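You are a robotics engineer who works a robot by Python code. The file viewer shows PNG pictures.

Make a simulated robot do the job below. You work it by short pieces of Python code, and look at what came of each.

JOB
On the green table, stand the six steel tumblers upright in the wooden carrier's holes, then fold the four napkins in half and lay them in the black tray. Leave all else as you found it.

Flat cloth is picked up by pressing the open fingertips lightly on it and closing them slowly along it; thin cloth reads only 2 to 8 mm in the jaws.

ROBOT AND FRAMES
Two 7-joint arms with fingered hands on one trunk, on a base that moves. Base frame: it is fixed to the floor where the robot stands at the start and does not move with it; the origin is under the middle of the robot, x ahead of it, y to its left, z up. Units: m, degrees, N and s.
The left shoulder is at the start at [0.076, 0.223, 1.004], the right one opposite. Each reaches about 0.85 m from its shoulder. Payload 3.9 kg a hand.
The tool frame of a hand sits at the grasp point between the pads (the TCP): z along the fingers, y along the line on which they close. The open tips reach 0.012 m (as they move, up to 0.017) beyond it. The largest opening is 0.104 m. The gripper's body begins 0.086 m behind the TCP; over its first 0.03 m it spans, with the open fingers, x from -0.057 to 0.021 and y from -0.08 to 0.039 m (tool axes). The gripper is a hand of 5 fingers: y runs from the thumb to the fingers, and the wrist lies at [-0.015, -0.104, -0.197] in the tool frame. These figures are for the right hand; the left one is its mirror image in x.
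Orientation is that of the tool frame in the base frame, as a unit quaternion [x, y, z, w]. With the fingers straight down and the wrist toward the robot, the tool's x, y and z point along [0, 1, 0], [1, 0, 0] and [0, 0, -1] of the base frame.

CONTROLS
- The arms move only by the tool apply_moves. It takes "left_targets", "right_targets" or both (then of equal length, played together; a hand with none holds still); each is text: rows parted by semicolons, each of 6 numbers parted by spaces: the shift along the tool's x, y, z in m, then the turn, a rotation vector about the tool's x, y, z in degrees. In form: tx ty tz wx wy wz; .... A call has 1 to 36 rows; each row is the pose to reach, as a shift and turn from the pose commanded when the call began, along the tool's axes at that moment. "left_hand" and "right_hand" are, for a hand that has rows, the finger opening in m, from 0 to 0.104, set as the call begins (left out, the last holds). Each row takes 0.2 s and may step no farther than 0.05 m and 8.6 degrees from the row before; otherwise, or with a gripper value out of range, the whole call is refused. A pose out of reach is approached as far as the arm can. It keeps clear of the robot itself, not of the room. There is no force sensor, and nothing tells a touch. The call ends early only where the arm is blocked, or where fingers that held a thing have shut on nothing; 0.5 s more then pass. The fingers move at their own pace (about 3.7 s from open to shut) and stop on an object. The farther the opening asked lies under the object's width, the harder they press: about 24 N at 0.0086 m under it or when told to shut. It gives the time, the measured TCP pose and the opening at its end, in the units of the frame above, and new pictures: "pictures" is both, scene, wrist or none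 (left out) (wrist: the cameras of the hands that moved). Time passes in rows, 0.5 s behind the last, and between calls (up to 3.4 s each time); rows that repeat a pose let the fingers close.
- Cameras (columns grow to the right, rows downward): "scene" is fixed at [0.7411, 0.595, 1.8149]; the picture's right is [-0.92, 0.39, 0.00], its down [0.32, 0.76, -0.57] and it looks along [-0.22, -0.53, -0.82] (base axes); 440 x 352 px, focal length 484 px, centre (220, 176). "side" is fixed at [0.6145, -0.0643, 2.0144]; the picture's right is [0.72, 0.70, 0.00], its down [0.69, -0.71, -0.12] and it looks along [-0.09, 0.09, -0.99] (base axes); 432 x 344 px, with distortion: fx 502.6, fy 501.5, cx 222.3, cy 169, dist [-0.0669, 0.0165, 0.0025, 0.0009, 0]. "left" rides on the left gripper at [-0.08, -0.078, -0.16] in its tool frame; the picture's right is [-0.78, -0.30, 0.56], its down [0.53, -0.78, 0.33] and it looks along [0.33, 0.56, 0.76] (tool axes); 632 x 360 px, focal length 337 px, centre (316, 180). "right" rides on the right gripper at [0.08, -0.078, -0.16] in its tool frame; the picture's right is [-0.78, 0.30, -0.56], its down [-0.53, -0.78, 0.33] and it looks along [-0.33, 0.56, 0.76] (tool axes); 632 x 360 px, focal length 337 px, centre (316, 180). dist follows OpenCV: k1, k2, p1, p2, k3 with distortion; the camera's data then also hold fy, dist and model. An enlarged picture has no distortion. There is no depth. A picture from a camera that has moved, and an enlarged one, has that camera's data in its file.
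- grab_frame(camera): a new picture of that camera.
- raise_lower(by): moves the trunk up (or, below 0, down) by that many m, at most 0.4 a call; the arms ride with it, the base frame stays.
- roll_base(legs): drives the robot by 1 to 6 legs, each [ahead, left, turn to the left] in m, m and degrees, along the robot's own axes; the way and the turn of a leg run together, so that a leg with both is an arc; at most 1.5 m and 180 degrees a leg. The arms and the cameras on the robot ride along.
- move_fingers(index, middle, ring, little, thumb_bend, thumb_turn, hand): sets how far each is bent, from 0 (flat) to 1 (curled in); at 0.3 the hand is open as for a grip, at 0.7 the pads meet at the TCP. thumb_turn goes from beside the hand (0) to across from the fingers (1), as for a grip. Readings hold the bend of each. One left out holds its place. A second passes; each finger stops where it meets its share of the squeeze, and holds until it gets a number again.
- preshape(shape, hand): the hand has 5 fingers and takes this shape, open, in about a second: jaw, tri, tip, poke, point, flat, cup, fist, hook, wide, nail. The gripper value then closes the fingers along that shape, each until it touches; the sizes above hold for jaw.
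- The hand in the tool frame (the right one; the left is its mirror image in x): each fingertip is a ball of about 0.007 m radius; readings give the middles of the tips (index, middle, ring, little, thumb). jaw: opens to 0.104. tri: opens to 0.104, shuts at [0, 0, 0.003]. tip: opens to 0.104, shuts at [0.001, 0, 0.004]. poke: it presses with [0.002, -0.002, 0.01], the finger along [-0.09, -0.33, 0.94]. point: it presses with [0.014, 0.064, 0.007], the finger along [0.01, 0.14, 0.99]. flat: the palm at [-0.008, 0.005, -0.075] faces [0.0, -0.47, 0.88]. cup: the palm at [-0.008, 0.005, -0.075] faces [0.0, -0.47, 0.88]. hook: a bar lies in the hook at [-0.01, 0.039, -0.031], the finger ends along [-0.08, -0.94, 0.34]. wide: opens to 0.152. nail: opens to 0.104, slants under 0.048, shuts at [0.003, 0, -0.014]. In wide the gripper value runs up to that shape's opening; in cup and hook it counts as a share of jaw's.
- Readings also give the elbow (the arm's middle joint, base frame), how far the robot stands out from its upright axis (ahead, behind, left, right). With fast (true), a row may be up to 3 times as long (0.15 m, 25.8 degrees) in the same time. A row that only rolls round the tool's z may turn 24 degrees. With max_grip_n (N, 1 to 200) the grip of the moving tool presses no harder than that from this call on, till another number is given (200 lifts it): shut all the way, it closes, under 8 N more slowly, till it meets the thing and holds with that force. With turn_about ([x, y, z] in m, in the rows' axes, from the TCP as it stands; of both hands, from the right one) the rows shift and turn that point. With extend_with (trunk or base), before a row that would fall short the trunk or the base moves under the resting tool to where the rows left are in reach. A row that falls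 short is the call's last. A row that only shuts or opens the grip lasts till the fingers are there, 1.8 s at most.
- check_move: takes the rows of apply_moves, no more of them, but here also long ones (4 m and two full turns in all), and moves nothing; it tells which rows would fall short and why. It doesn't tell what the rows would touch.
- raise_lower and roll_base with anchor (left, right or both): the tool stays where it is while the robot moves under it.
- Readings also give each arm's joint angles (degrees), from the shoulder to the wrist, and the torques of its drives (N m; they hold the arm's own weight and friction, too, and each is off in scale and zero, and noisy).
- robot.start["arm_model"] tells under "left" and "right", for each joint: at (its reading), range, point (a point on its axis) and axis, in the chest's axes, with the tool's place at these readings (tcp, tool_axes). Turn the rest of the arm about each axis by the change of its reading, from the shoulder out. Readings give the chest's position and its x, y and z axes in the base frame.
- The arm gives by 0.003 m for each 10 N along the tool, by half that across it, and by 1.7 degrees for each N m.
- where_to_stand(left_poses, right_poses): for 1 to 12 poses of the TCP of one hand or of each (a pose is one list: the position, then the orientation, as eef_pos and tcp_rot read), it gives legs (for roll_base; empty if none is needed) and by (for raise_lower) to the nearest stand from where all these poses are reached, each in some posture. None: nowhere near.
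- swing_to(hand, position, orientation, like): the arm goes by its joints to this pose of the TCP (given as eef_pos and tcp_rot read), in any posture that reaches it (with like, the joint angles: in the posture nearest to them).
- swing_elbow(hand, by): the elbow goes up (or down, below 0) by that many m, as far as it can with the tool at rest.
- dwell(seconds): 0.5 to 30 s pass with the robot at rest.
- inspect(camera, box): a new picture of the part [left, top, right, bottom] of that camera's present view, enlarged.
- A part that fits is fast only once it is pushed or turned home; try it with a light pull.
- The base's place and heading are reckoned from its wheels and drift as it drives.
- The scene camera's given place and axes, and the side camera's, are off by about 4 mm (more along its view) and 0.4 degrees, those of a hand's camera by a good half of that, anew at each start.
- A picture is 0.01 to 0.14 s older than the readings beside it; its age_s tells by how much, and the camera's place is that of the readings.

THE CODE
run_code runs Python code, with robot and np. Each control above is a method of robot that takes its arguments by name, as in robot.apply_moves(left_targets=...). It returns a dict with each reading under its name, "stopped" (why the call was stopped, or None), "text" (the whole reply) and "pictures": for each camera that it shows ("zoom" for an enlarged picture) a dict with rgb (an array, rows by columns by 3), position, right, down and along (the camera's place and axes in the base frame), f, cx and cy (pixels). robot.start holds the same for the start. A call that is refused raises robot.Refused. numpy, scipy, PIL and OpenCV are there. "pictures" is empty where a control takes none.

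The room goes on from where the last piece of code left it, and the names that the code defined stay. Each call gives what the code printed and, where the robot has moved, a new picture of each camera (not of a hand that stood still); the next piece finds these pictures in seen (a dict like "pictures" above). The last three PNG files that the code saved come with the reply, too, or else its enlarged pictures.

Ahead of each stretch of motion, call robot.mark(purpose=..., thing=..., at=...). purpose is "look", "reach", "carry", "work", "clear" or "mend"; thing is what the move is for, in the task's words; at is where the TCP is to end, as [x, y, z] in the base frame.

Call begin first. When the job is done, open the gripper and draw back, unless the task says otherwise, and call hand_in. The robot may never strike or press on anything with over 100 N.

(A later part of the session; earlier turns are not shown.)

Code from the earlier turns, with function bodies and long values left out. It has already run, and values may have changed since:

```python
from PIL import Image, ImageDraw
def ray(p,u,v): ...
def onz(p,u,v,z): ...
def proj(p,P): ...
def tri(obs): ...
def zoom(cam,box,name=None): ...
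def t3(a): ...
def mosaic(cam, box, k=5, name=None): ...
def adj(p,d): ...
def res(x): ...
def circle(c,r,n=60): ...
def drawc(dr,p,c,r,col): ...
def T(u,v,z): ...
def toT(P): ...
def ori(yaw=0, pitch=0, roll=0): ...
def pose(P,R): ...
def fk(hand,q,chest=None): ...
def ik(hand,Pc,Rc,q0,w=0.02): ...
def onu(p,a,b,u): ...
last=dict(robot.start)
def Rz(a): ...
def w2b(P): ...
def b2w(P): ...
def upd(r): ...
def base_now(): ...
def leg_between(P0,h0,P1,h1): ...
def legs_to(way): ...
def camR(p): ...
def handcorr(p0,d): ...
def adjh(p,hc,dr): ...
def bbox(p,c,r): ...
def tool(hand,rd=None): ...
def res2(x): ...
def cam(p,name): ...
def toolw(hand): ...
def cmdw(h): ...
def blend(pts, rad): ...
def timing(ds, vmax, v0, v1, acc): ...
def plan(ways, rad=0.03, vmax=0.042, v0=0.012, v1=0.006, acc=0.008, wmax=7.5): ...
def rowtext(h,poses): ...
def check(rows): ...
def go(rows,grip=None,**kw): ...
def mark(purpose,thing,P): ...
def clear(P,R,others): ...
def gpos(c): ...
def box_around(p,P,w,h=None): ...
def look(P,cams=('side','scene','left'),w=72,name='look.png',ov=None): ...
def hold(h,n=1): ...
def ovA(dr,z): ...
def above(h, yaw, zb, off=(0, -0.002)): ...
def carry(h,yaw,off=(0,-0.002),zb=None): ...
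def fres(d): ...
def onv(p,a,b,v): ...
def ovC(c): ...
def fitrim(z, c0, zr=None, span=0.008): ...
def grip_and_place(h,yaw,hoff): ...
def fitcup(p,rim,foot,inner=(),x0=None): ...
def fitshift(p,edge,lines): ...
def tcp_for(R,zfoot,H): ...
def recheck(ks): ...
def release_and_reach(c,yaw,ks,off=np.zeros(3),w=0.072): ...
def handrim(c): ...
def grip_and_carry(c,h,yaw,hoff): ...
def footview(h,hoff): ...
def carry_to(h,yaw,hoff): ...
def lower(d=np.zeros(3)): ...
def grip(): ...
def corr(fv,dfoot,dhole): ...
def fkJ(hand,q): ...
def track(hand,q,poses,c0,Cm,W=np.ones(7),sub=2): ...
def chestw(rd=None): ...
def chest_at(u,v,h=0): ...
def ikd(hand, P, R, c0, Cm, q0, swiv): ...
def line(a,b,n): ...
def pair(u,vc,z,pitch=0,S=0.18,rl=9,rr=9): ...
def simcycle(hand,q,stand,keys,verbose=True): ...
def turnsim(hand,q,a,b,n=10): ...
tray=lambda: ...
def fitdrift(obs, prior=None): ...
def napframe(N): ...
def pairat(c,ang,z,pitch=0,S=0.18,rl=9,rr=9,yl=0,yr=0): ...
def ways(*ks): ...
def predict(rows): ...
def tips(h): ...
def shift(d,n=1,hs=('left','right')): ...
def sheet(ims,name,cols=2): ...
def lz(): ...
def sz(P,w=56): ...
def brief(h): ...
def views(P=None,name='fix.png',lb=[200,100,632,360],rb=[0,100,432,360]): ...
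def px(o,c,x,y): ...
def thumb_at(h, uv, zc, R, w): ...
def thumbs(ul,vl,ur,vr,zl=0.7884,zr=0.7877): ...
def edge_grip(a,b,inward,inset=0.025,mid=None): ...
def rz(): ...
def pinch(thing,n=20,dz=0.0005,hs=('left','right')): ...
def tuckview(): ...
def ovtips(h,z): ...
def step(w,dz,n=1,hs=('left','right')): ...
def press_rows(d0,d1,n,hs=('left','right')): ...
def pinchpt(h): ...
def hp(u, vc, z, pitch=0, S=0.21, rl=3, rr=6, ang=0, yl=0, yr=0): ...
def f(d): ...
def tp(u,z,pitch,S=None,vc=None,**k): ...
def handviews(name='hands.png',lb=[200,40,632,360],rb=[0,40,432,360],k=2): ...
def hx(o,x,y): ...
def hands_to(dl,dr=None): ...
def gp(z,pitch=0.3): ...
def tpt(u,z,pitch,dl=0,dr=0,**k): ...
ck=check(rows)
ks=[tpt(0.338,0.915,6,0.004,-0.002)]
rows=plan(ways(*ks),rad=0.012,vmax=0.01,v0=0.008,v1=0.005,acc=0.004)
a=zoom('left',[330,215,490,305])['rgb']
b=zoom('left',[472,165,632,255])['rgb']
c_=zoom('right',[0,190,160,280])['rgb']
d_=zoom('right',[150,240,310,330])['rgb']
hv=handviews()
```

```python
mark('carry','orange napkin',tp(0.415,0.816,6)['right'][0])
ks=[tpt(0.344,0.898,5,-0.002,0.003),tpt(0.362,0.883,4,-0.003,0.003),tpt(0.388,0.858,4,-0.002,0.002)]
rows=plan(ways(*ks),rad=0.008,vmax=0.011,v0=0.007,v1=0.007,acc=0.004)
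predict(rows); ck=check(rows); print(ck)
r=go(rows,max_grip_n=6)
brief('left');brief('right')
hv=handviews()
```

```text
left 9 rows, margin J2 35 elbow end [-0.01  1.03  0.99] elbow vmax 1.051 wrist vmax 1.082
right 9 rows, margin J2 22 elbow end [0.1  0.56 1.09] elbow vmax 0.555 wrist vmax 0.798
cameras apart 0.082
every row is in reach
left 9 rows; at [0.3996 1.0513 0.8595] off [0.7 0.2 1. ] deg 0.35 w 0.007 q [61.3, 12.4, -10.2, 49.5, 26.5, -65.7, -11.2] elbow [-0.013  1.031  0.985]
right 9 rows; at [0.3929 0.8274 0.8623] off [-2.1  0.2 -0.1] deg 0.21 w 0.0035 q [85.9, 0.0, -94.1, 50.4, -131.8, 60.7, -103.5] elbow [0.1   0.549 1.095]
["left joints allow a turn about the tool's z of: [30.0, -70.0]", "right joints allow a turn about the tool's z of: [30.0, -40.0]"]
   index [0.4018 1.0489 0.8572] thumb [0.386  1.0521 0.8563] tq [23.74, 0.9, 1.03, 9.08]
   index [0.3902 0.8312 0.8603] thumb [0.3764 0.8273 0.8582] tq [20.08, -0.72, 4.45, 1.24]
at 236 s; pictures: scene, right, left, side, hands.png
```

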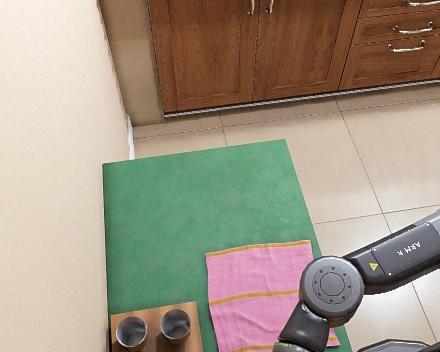

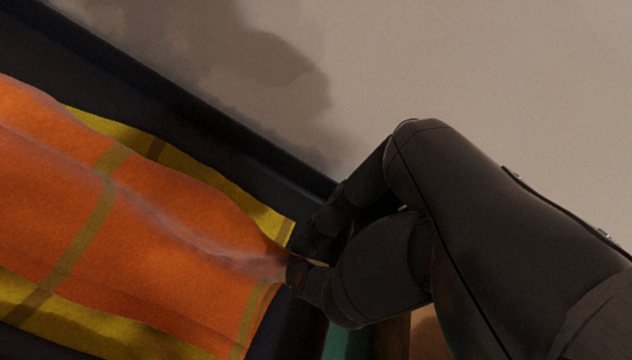

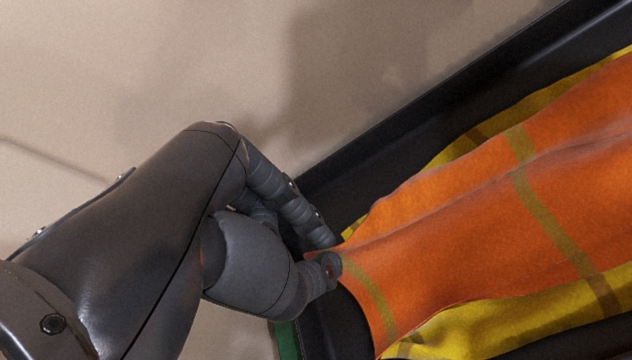

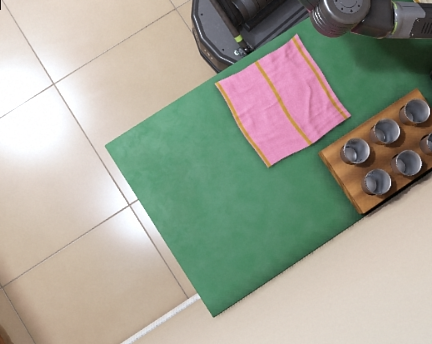

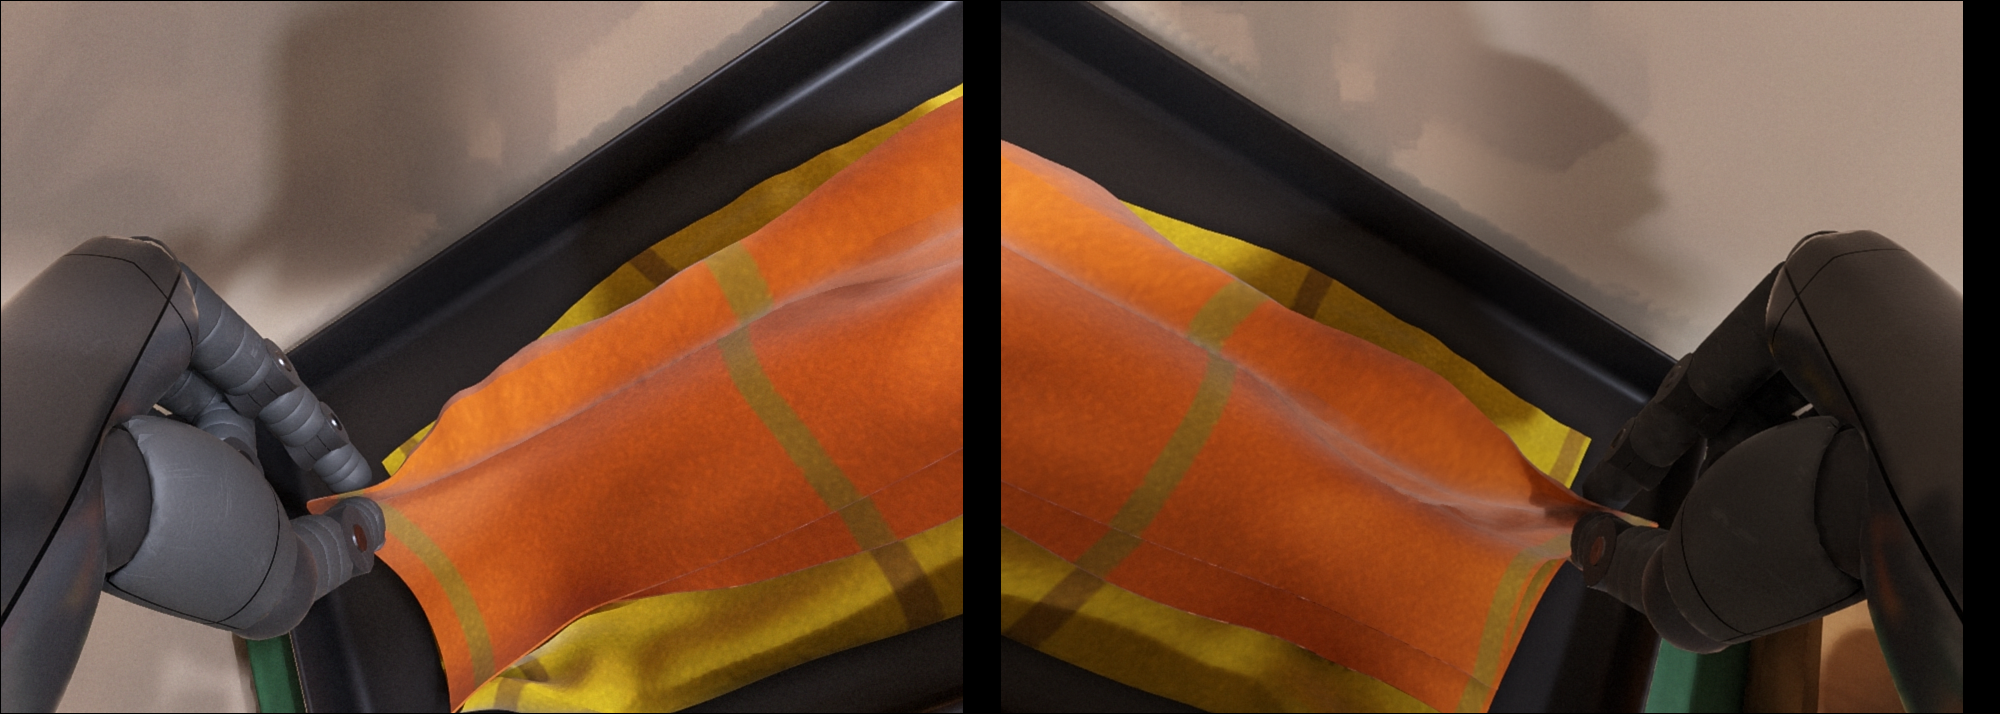

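```python
print('top mid',*[toT(x) if i==0 else x for i,x in enumerate(tri([hx(hv,848,507),hx(hv,1125,531)]))])
print('low mid',*[toT(x) if i==0 else x for i,x in enumerate(tri([hx(hv,878,546),hx(hv,1090,572)]))])
ks=[tp(0.409,0.836,4),tp(0.424,0.816,4)]
rows=plan(ways(*ks),rad=0.008,vmax=0.011,v0=0.007,v1=0.005,acc=0.004)
predict(rows); ck=check(rows); print(ck)
if ck.startswith('every'):
    r=go(rows,max_grip_n=6)
    brief('left');brief('right')
    hv=handviews()
```

```text
top mid [0.3504 0.9415 0.7864] [0.0004, 0.0004]
low mid [0.3383 0.9425 0.7868] [0.0009, 0.0009]
left 6 rows, margin J4 -1 elbow end [0.03 1.   1.09] elbow vmax 1.029 wrist vmax 1.082
right 6 rows, margin J2 9 elbow end [0.07 0.63 1.07] elbow vmax 0.626 wrist vmax 0.797
cameras apart 0.082
every row is in reach
left 6 rows; at [0.4356 1.051  0.8193] off [ 0.6 -0.2  0.8] deg 0.35 w 0.007 q [81.3, 6.4, -9.7, 0.9, 31.9, -40.7, -27.5] elbow [0.033 1.003 1.09 ]
right 6 rows; at [0.4295 0.8268 0.8183] off [-1.7 -0.5 -0.1] deg 0.29 w 0.0035 q [81.1, -10.9, -93.0, 23.2, -127.9, 48.5, -116.5] elbow [0.077 0.608 1.07 ]
["left joints allow a turn about the tool's z of: [0.0, 0.0]", "right joints allow a turn about the tool's z of: [0.0, -30.0]"]
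   index [0.4379 1.0486 0.817 ] thumb [0.422  1.0517 0.8161] tq [26.5, -0.23, -0.55, 8.9]
   index [0.4268 0.8305 0.8163] thumb [0.413  0.8267 0.8142] tq [20.49, -1.81, 2.08, 1.12]
at 239 s; pictures: scene, right, left, side, hands.png
```

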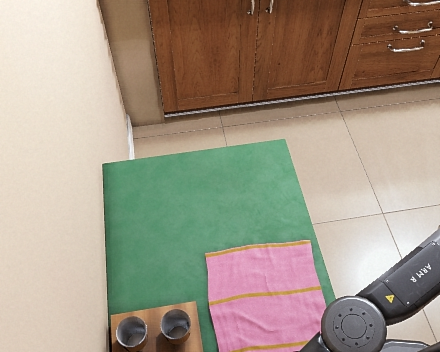

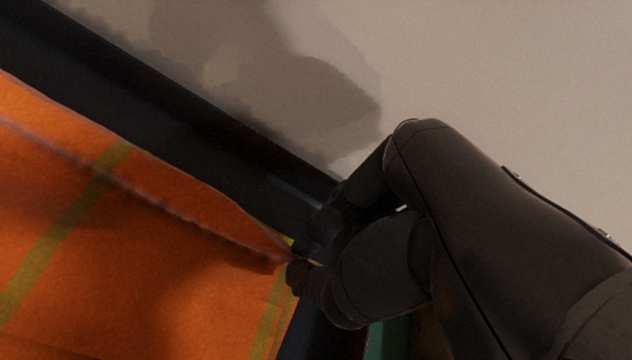

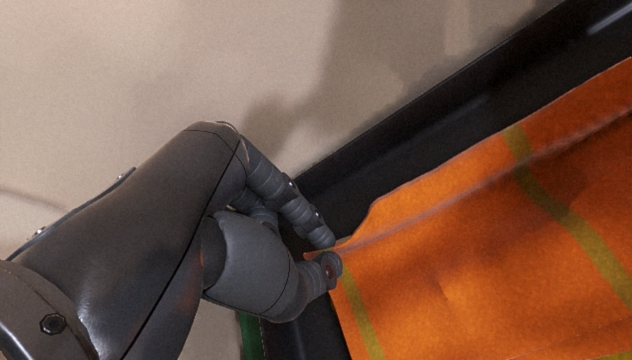

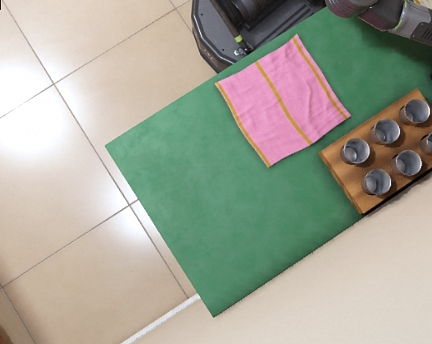

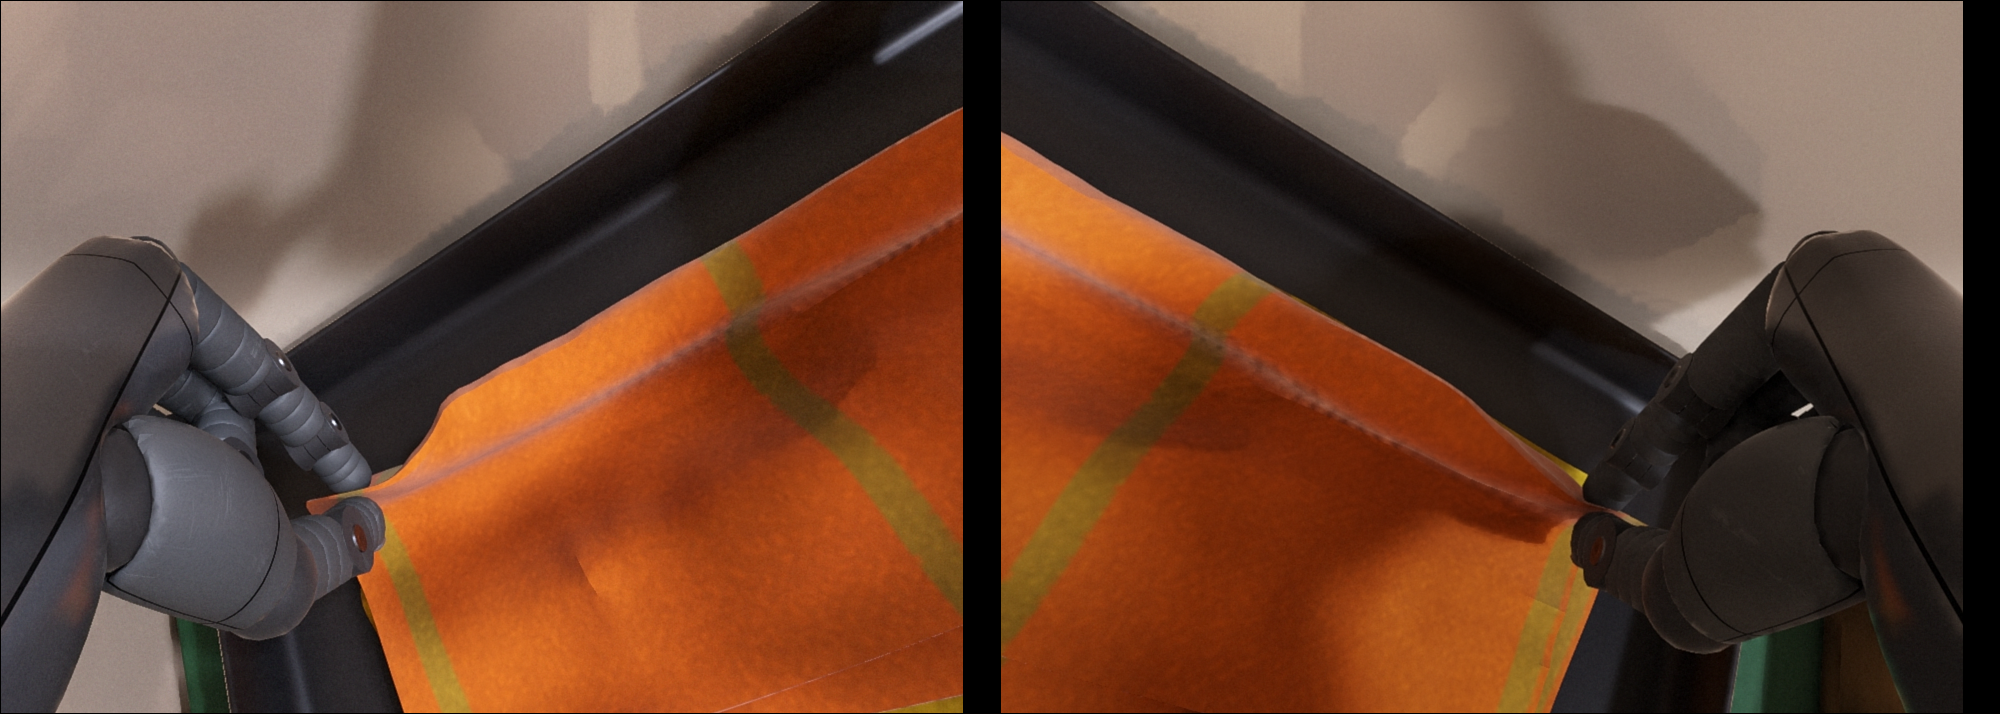

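```python
a0=tp(0.424,0.816,4); a1=tp(0.430,0.823,9); a2=tp(0.425,0.862,11)
mark('clear','orange napkin',a2['right'][0])
r1={h:line(cmdw(h),a1[h],5) for h in ('left','right')}
r2={h:line(a1[h],a2[h],4) for h in ('left','right')}
rows={h:r1[h]+r2[h] for h in r1}
predict(rows); ck=check(rows); print(ck)
if ck.startswith('every'):
    r=go(rows,{'left':0.028,'right':0.028},max_grip_n=6)
    brief('left');brief('right')
    hv=handviews()
```

```text
left 9 rows, margin J4 -27 elbow end [0.04 1.01 1.17] elbow vmax 1.010 wrist vmax 1.083
right 9 rows, margin J2 10 elbow end [0.09 0.57 1.09] elbow vmax 0.618 wrist vmax 0.798
cameras apart 0.082
every row is in reach
left 9 rows; at [0.4359 1.052  0.8651] off [ 0.5  0.9 -0.1] deg 0.22 w 0.0287 q [65.2, 10.6, -9.0, 40.2, 27.9, -55.0, -15.7] elbow [0.    1.023 1.003]
right 9 rows; at [0.4301 0.827  0.8658] off [-1.6 -0.3 -0.1] deg 0.21 w 0.0294 q [86.0, -3.2, -97.0, 42.3, -135.8, 53.9, -102.5] elbow [0.095 0.566 1.093]
["left joints allow a turn about the tool's z of: [20.0, -70.0]", "right joints allow a turn about the tool's z of: [20.0, -40.0]"]
   index [0.4572 1.0505 0.8649] thumb [0.4151 1.052  0.8584] tq [24.78, 0.15, 1.15, 9.28]
   index [0.4528 0.828  0.8658] thumb [0.4098 0.8282 0.8582] tq [19.46, -1.71, 3.89, 0.33]
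at 242 s; pictures: scene, right, left, side, hands.png
```

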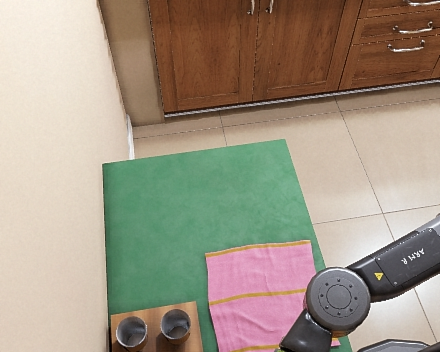

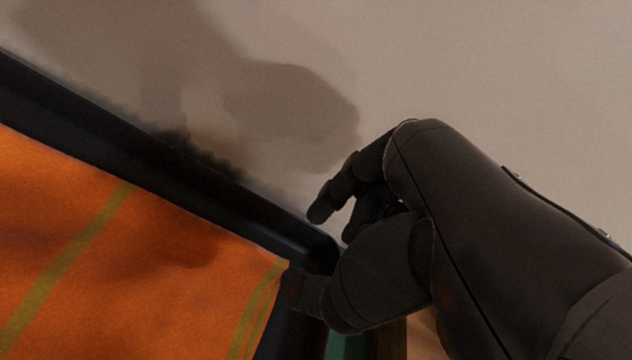

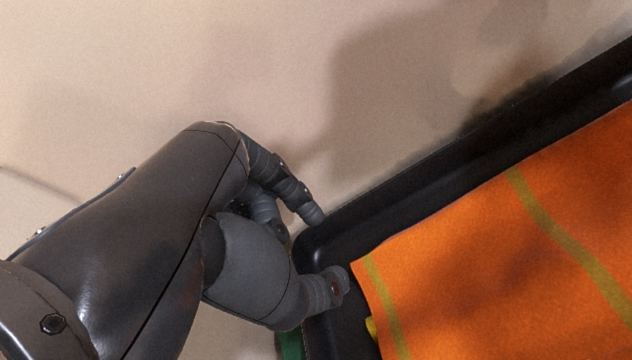

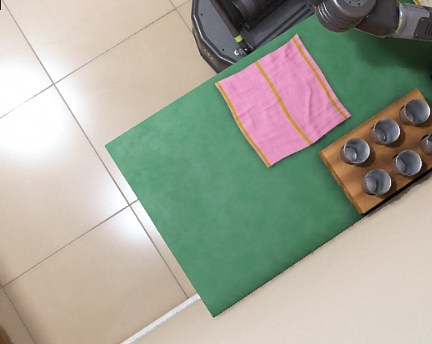

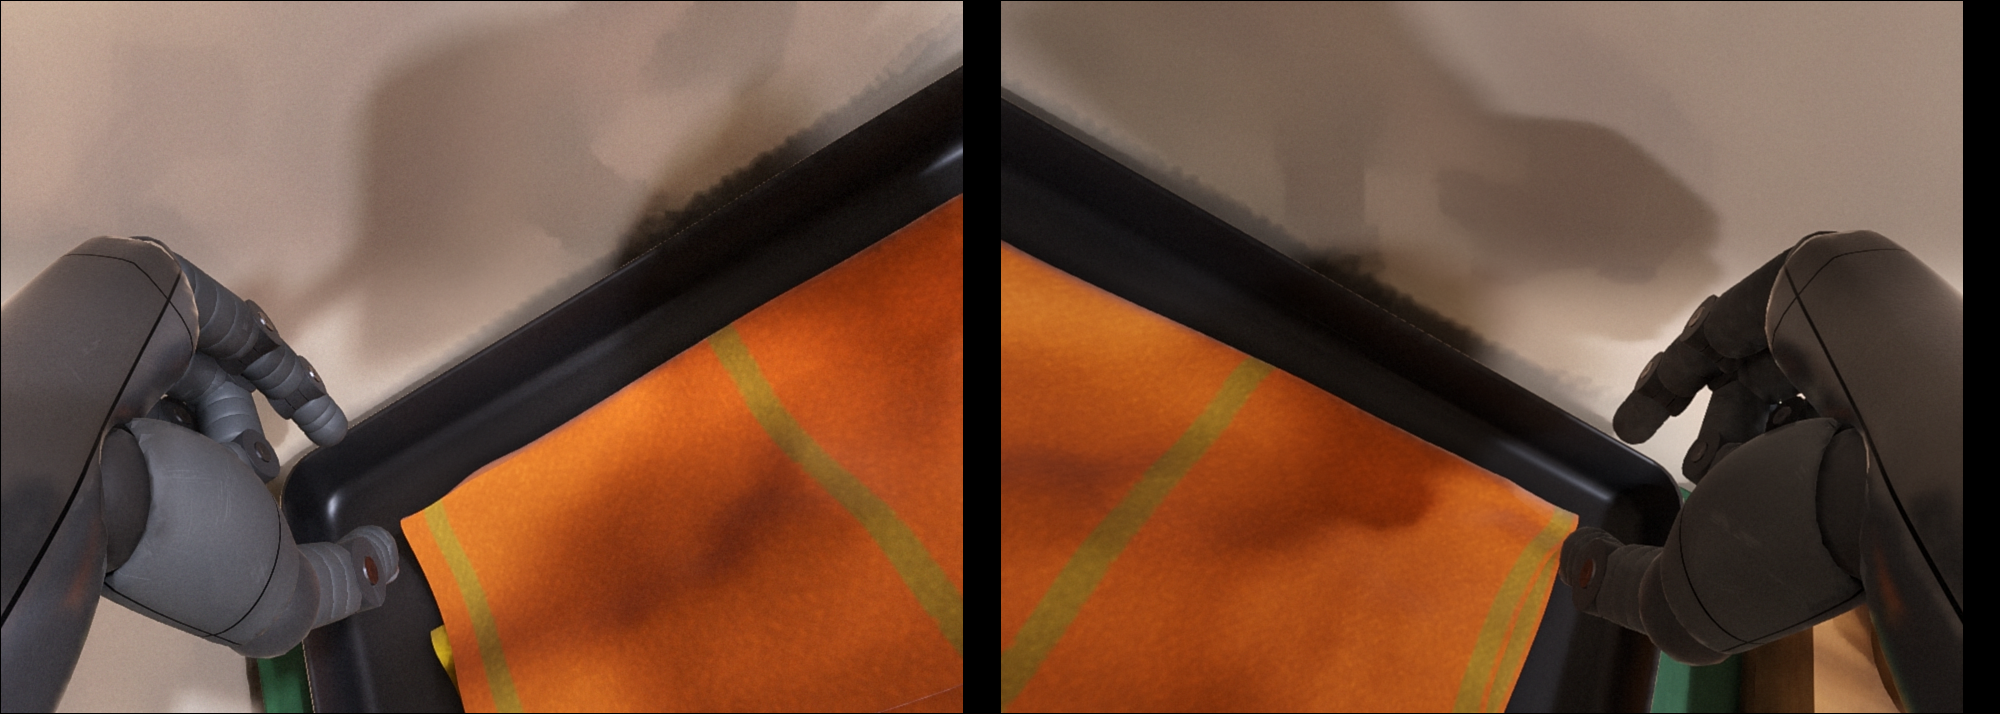

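```python
def segd(p,a,b):
    t=np.clip((p-a)@(b-a)/((b-a)@(b-a)),0,1); return np.linalg.norm(a+t*(b-a)-p)
def armgap(rows):
    cb={'left':np.array([-.0846,-.0842,-.1716]),'right':np.array([.0846,-.0842,-.1716])}
    n=max(len(v) for v in rows.values()); R_={h:rows.get(h,[cmdw(h)]*n) for h in cb}
    o={h:track(h,last[h+'_joint angles'],R_[h],*chestw(),sub=1) for h in cb}; res=[]
    for i in range(n):
        c={h:R_[h][i][0]+R_[h][i][1]@cb[h] for h in cb}
        res.append([segd(c['right'],o['left'][i][1][3],o['left'][i][1][5]),segd(c['left'],o['right'][i][1][3],o['right'][i][1][5]),segd(c['right'],o['left'][i][1][5],R_['left'][i][0]),segd(c['left'],o['right'][i][1][5],R_['right'][i][0])])
    print('camera to other forearm / hand',np.round(np.min(res,0),3))
uR=0.150; vR=0.888
wR=[(T(0.30,0.835,0.89),ori(-1,4,8)),(T(uR+0.01,vR-0.005,0.855),ori(-1.2,0.3,8)),(T(uR,vR,0.803),ori(-1.2,0.3,8))]
wL=[(T(0.39,1.052,0.90),ori(-2,8,-3)),(T(0.36,1.05,0.92),ori(-2,6,-3)),(T(0.35,1.05,0.925),ori(-2,5,-3))]
rows=plan({'left':wL,'right':wR},rad=0.04)
predict(rows); armgap(rows); print(check(rows))
o=track('right',last['right_joint angles'],rows['right'],*chestw(),sub=1); print(np.round(o[-1][0]))
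```

```text
left 12 rows, margin J2 34 elbow end [-0.03  1.05  0.96] elbow vmax 1.051 wrist vmax 1.082
right 12 rows, margin J2 21 elbow end [0.09 0.56 1.06] elbow vmax 0.559 wrist vmax 0.848
cameras apart 0.083
camera to other forearm / hand [0.113 0.187 0.18  0.177]
every row is in reach
[  80.   -1. -102.   91. -142.   84.  -67.]
at 242 s; pictures: scene, side
```

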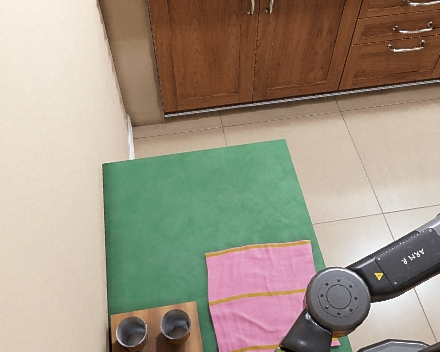

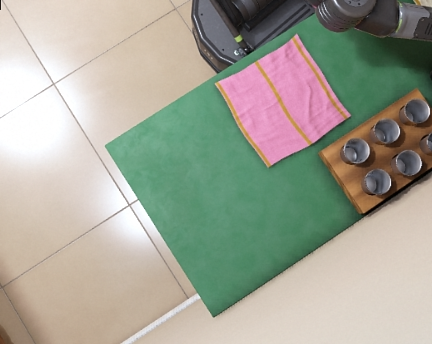

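```python
mark('reach','white napkin',T(uR,vR,0.791))
r=go(rows,{'left':0.065,'right':0.065},max_grip_n=6)
brief('left');brief('right')
hv=handviews(lb=[200,40,632,360],rb=[0,40,432,360])
```

```text
left 12 rows; at [0.3501 1.0507 0.9254] off [0.3 0.7 0.4] deg 0.26 w 0.0644 q [56.2, 16.2, -8.5, 72.3, 26.8, -81.3, -4.5] elbow [-0.035  1.049  0.965]
right 12 rows; at [0.1476 0.8874 0.8022] off [-2.4 -0.1 -0.8] deg 0.18 w 0.0648 q [79.0, -0.9, -101.1, 91.8, -143.6, 84.7, -67.3] elbow [0.09  0.552 1.054]
["left joints allow a turn about the tool's z of: [60.0, -100.0]", "right joints allow a turn about the tool's z of: [70.0, -90.0]"]
   index [0.3894 1.0498 0.9242] thumb [0.3088 1.0518 0.9186] tq [21.61, 0.93, 2.12, 7.97]
   index [0.1879 0.889  0.7991] thumb [0.108  0.8882 0.7986] tq [15.08, -2.31, 6.08, 2.22]
at 245 s; pictures: scene, right, left, side, hands.png
```

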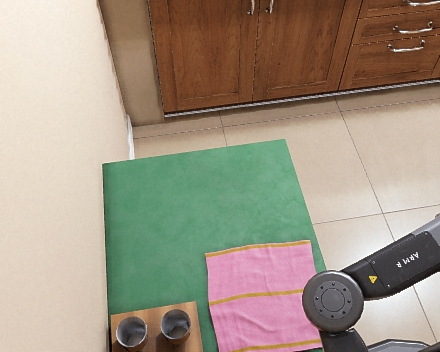

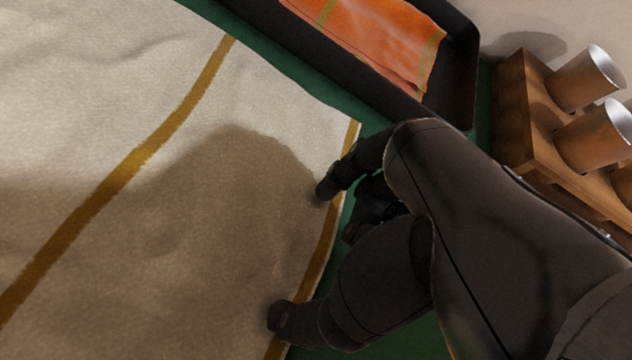

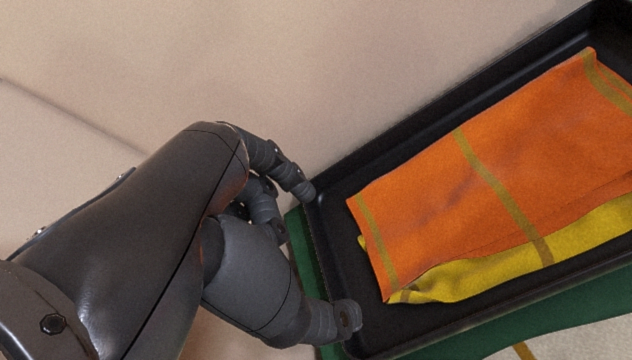

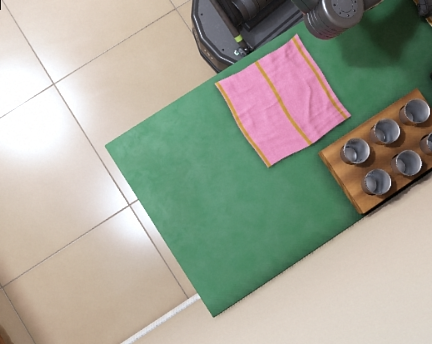

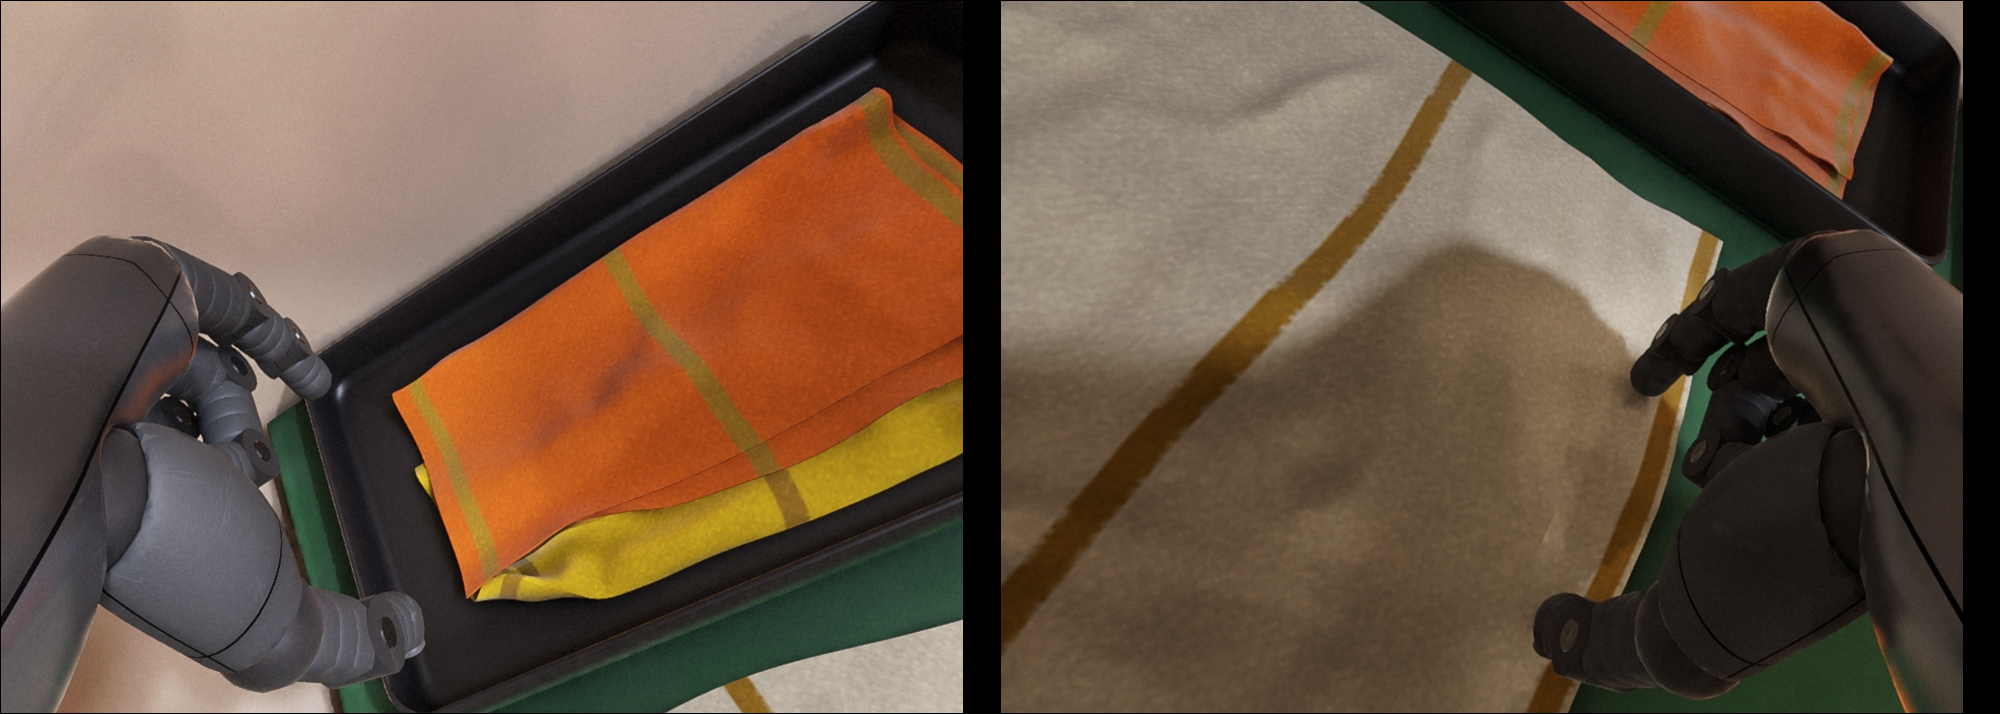

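```python
for n,p in {'FR':(1723,241),'r1':(1686,400),'r2':(1664,490),'r3':(1622,595),'r4':(1568,710),'fm':(1462,66)}.items():
    print(n,np.round(toT(onz(*hx(hv,*p),0.783)),4))
for n,p in {'foldL':(392,394),'foldM':(612,250),'foldR':(884,88),'edgeL':(468,598),'topM':(752,447),'lowM':(772,472)}.items():
    print(n,np.round(toT(onz(*hx(hv,*p),0.795)),4))
```

```text
FR [0.2723 0.8726 0.783 ]
r1 [0.194  0.8691 0.783 ]
r2 [0.1593 0.8679 0.783 ]
r3 [0.1233 0.8718 0.783 ]
r4 [0.0903 0.8773 0.783 ]
fm [0.279  0.9943 0.783 ]
foldL [0.4609 1.0645 0.795 ]
foldM [0.4613 0.9337 0.795 ]
foldR [0.4547 0.809  0.795 ]
edgeL [0.3483 1.0704 0.795 ]
topM [0.3485 0.9423 0.795 ]
lowM [0.3372 0.9426 0.795 ]
at 245 s; pictures: none, as the robot has not moved
```

```python
kR=(T(0.151,0.8850,0.7905),ori(-3.2,0.3,8))
rows=plan({'right':[kR]},vmax=0.005,v0=0.005,v1=0.003)
r=go(rows,max_grip_n=6); brief('right')
r=go(press_rows(0.0018,0.0025,5,hs=('right',)),{'right':0.032},max_grip_n=6); brief('right')
tuckview()
```

```text
right 3 rows; at [0.1499 0.8846 0.7921] off [-1.2 -0.2  1.6] deg 0.27 w 0.0658 q [77.9, -1.2, -101.5, 90.2, -144.0, 84.9, -65.8] elbow [0.088 0.554 1.048]
["right joints allow a turn about the tool's z of: [70.0, -90.0]"]
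   index [0.1887 0.883  0.7881] thumb [0.1096 0.888  0.7888] tq [12.41, -2.1, 4.08, 1.48]
right 5 rows; at [0.1471 0.8851 0.7922] off [-3.8  1.   2.6] deg 0.36 w 0.0297 q [77.9, -1.3, -101.6, 90.5, -144.0, 84.9, -65.7] elbow [0.088 0.554 1.048]
["right joints allow a turn about the tool's z of: [70.0, -90.0]"]
   index [0.1614 0.886  0.7889] thumb [0.1202 0.8875 0.7892] tq [13.82, 0.56, 3.75, -0.42]
at 249 s; pictures: scene, right, side, film.png
```

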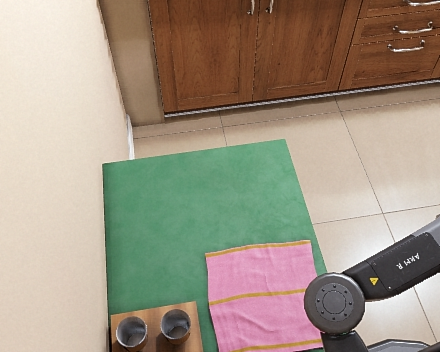

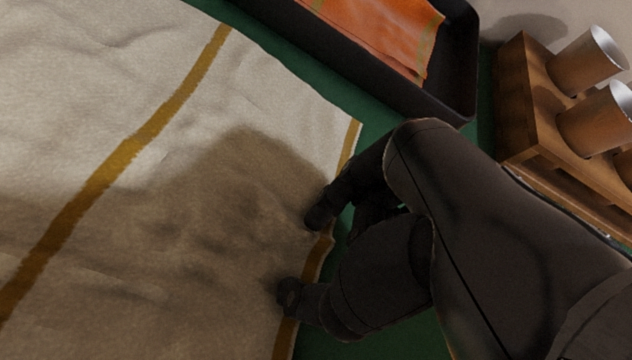

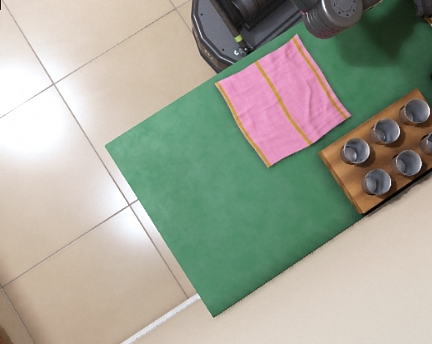

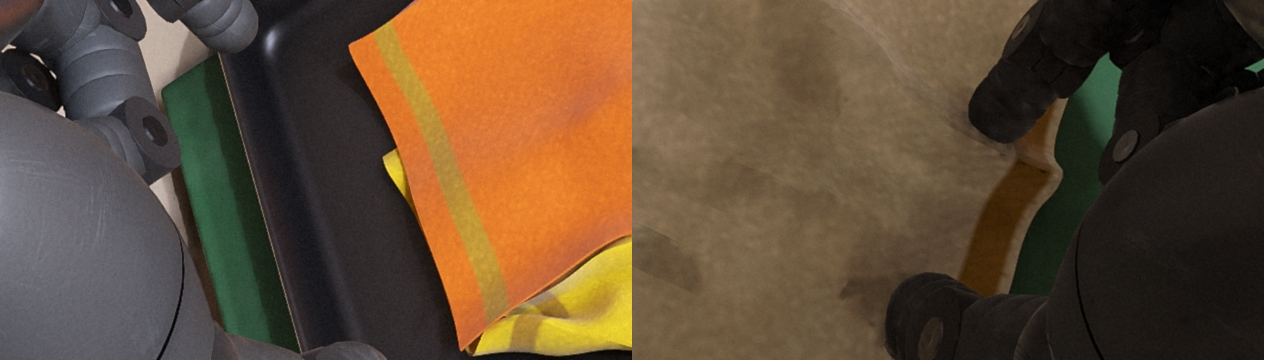

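```python
z_=cam(zoom('right',[300,90,420,180]),'right'); 
r=go(press_rows(0.003,0.004,9,hs=('right',)),{'right':0},max_grip_n=6); brief('right')
hv=handviews(); 
sheet([z_['rgb'],zoom('right',[237,215,357,305])['rgb']],'film.png')
```

```text
right 9 rows; at [0.1465 0.8858 0.7924] off [-4.3  1.8  4.2] deg 0.38 w 0.015 q [77.9, -1.4, -101.6, 90.4, -144.0, 84.8, -65.7] elbow [0.088 0.555 1.048]
["right joints allow a turn about the tool's z of: [70.0, -90.0]"]
   index [0.1514 0.8877 0.7916] thumb [0.1274 0.8874 0.7897] tq [13.14, 1.37, 2.86, -1.48]
at 251 s; pictures: scene, right, side, hands.png, film.png
```

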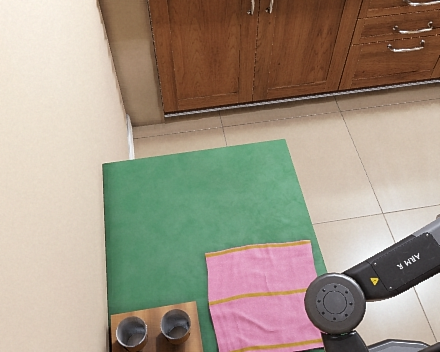

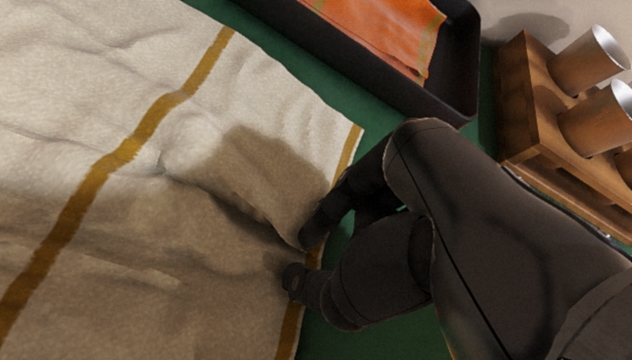

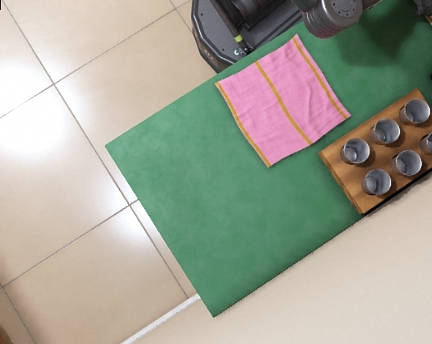

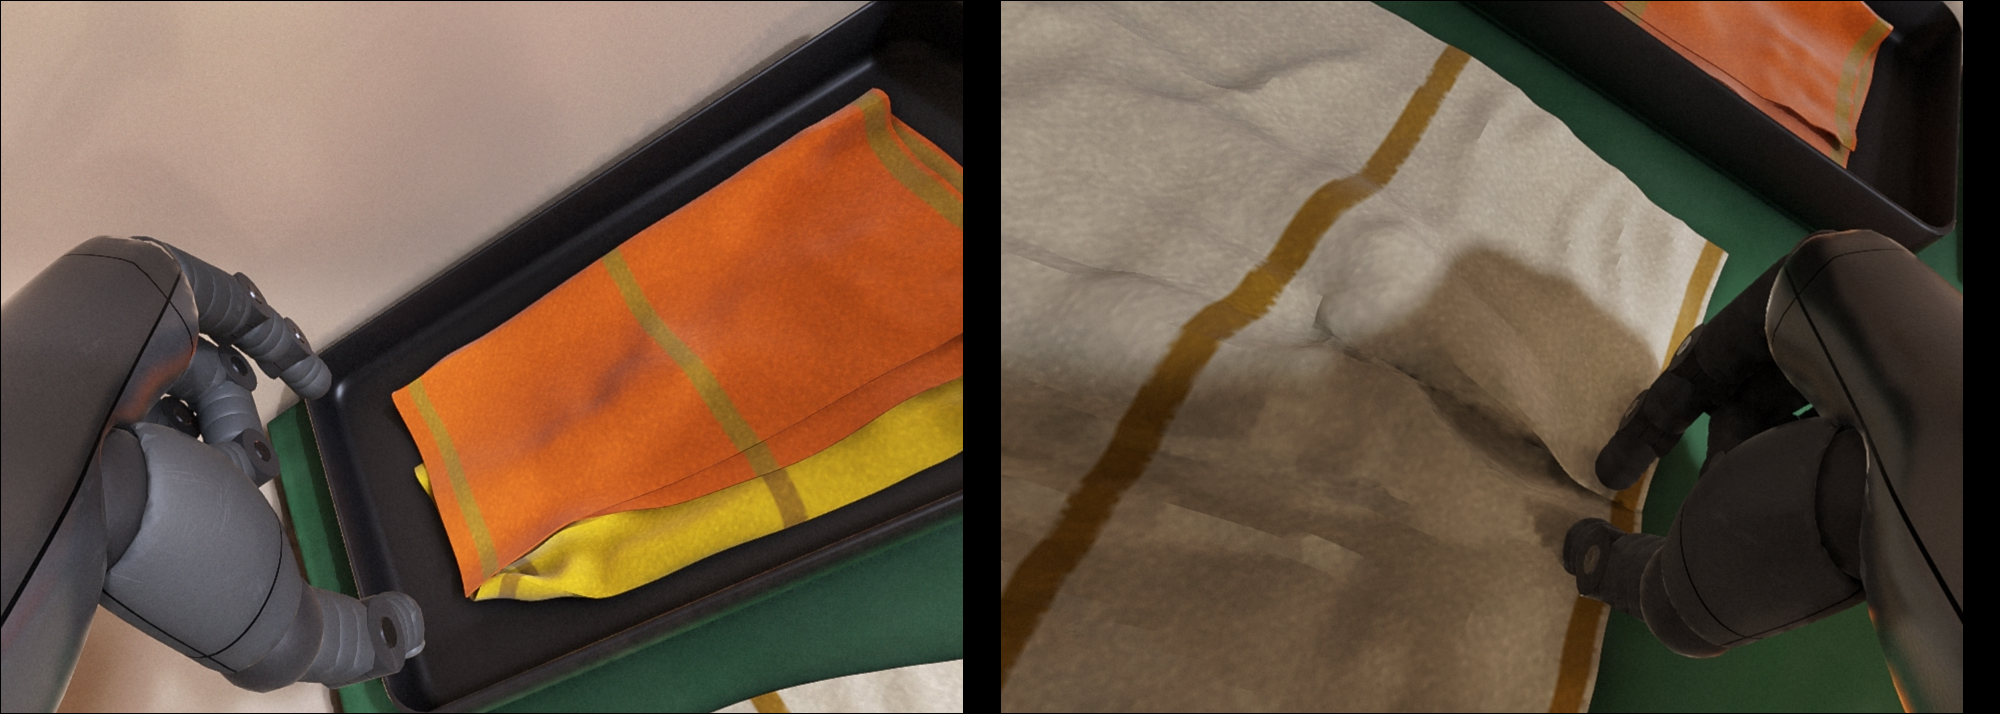

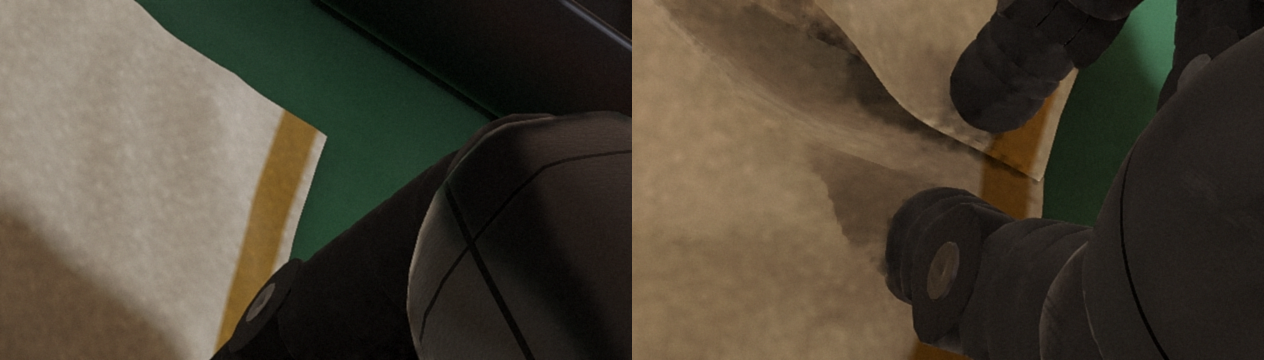

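```python
r=go(press_rows(0.002,0.0015,4,hs=('right',)),{'right':0},max_grip_n=6); brief('right')
sheet([zoom('right',[217,185,377,305])['rgb'],zoom('right',[267,235,347,295])['rgb']],'film.png')
```

```text
right 4 rows; at [0.149  0.8843 0.7913] off [-2.1 -0.2  0.4] deg 0.17 w 0.0095 q [77.9, -1.3, -101.9, 90.5, -144.4, 85.2, -65.4] elbow [0.088 0.554 1.048]
["right joints allow a turn about the tool's z of: [70.0, -90.0]"]
   index [0.1518 0.8862 0.791 ] thumb [0.1396 0.8856 0.7901] tq [13.9, -1.8, 4.85, 1.81]
at 252 s; pictures: scene, right, side, film.png
```

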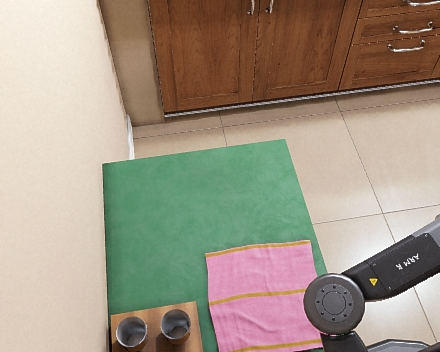

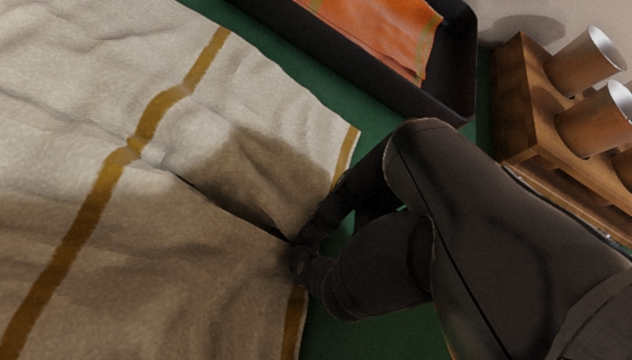

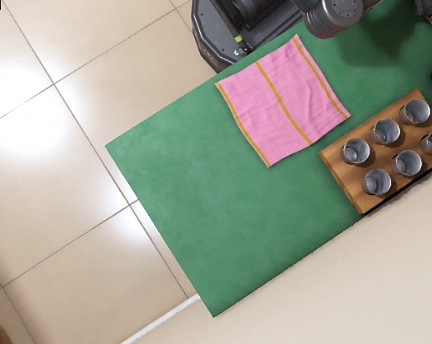

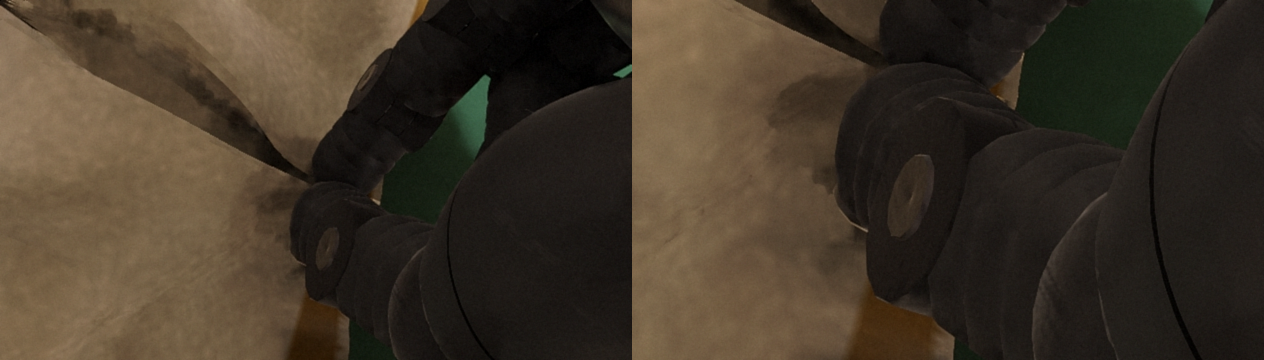

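```python
P0,R0_=toolw('right'); Pc,Rc=cmdw('right')
mark('carry','white napkin',T(0.151,0.66,0.80))
rows=plan({'right':[(T(0.151,0.883,0.803),Rc),(T(0.151,0.868,0.808),Rc)]},rad=0.005,vmax=0.008,v0=0.004,v1=0.006,acc=0.003)
r=go(rows,max_grip_n=6); brief('right')
sheet([zoom('right',[217,185,377,305])['rgb'],zoom('right',[267,235,347,295])['rgb']],'film.png')
```

```text
STOPPED: stopped in row 4 (right hand): the held thing left the tool; the commanded pose is now the measured one
  command reset
right 4 rows; at [0.1492 0.8671 0.8074] off [-1.9 -0.5 -0.6] deg 0.27 w 0.0 q [79.8, 1.8, -101.1, 95.4, -143.3, 86.9, -65.1] elbow [0.095 0.537 1.058]
["right joints allow a turn about the tool's z of: [110.0, -90.0]", 'stopped in row 4 (right hand): the held thing left the tool; the commanded pose is now the measured one']
   index [0.1546 0.8691 0.8038] thumb [0.1419 0.8686 0.8049] tq [15.01, -2.44, 6.08, 1.9]
at 254 s; pictures: scene, right, side, film.png
```

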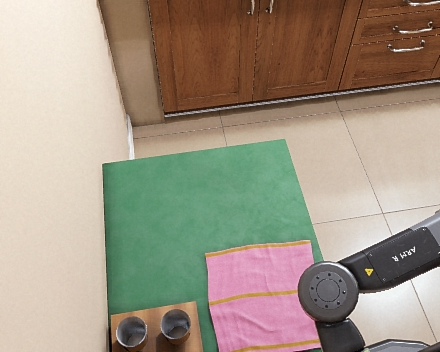

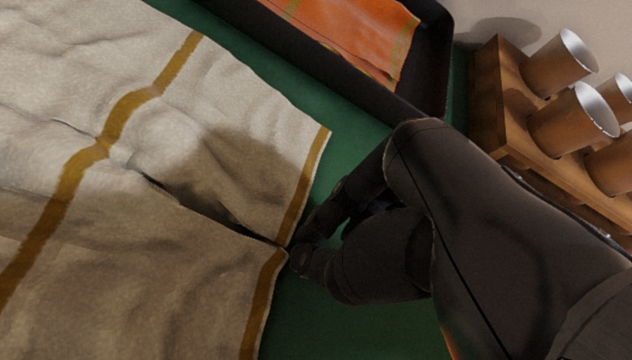

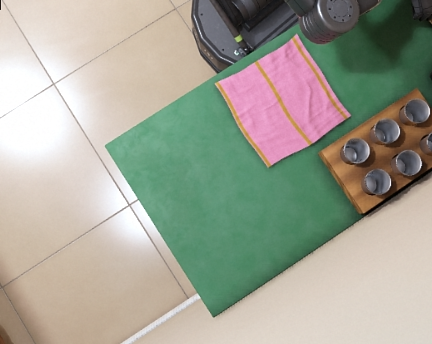

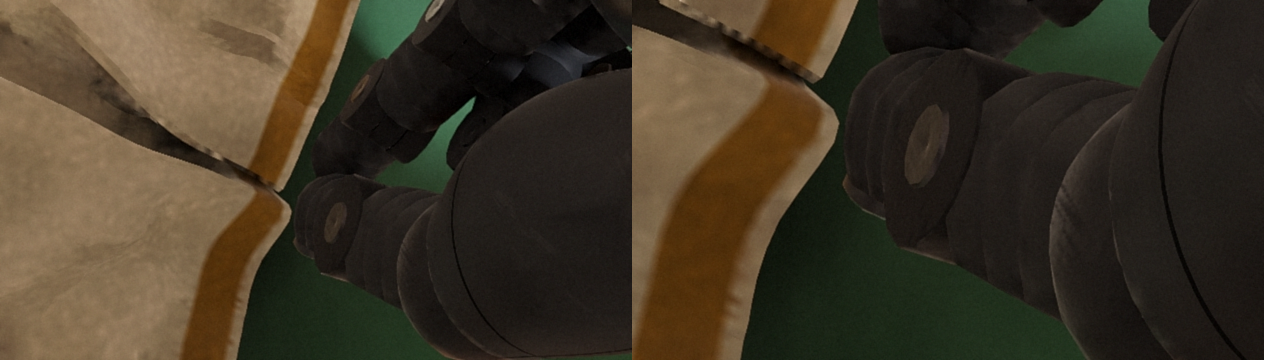

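```python
zr=cam(mosaic('right',[100,60,400,360],k=2),'right'); Image.fromarray(zr['rgb']).save('film.png'); print(zr['rgb'].shape)
```

```text
(630, 932, 3)
at 254 s; pictures: film.png
```

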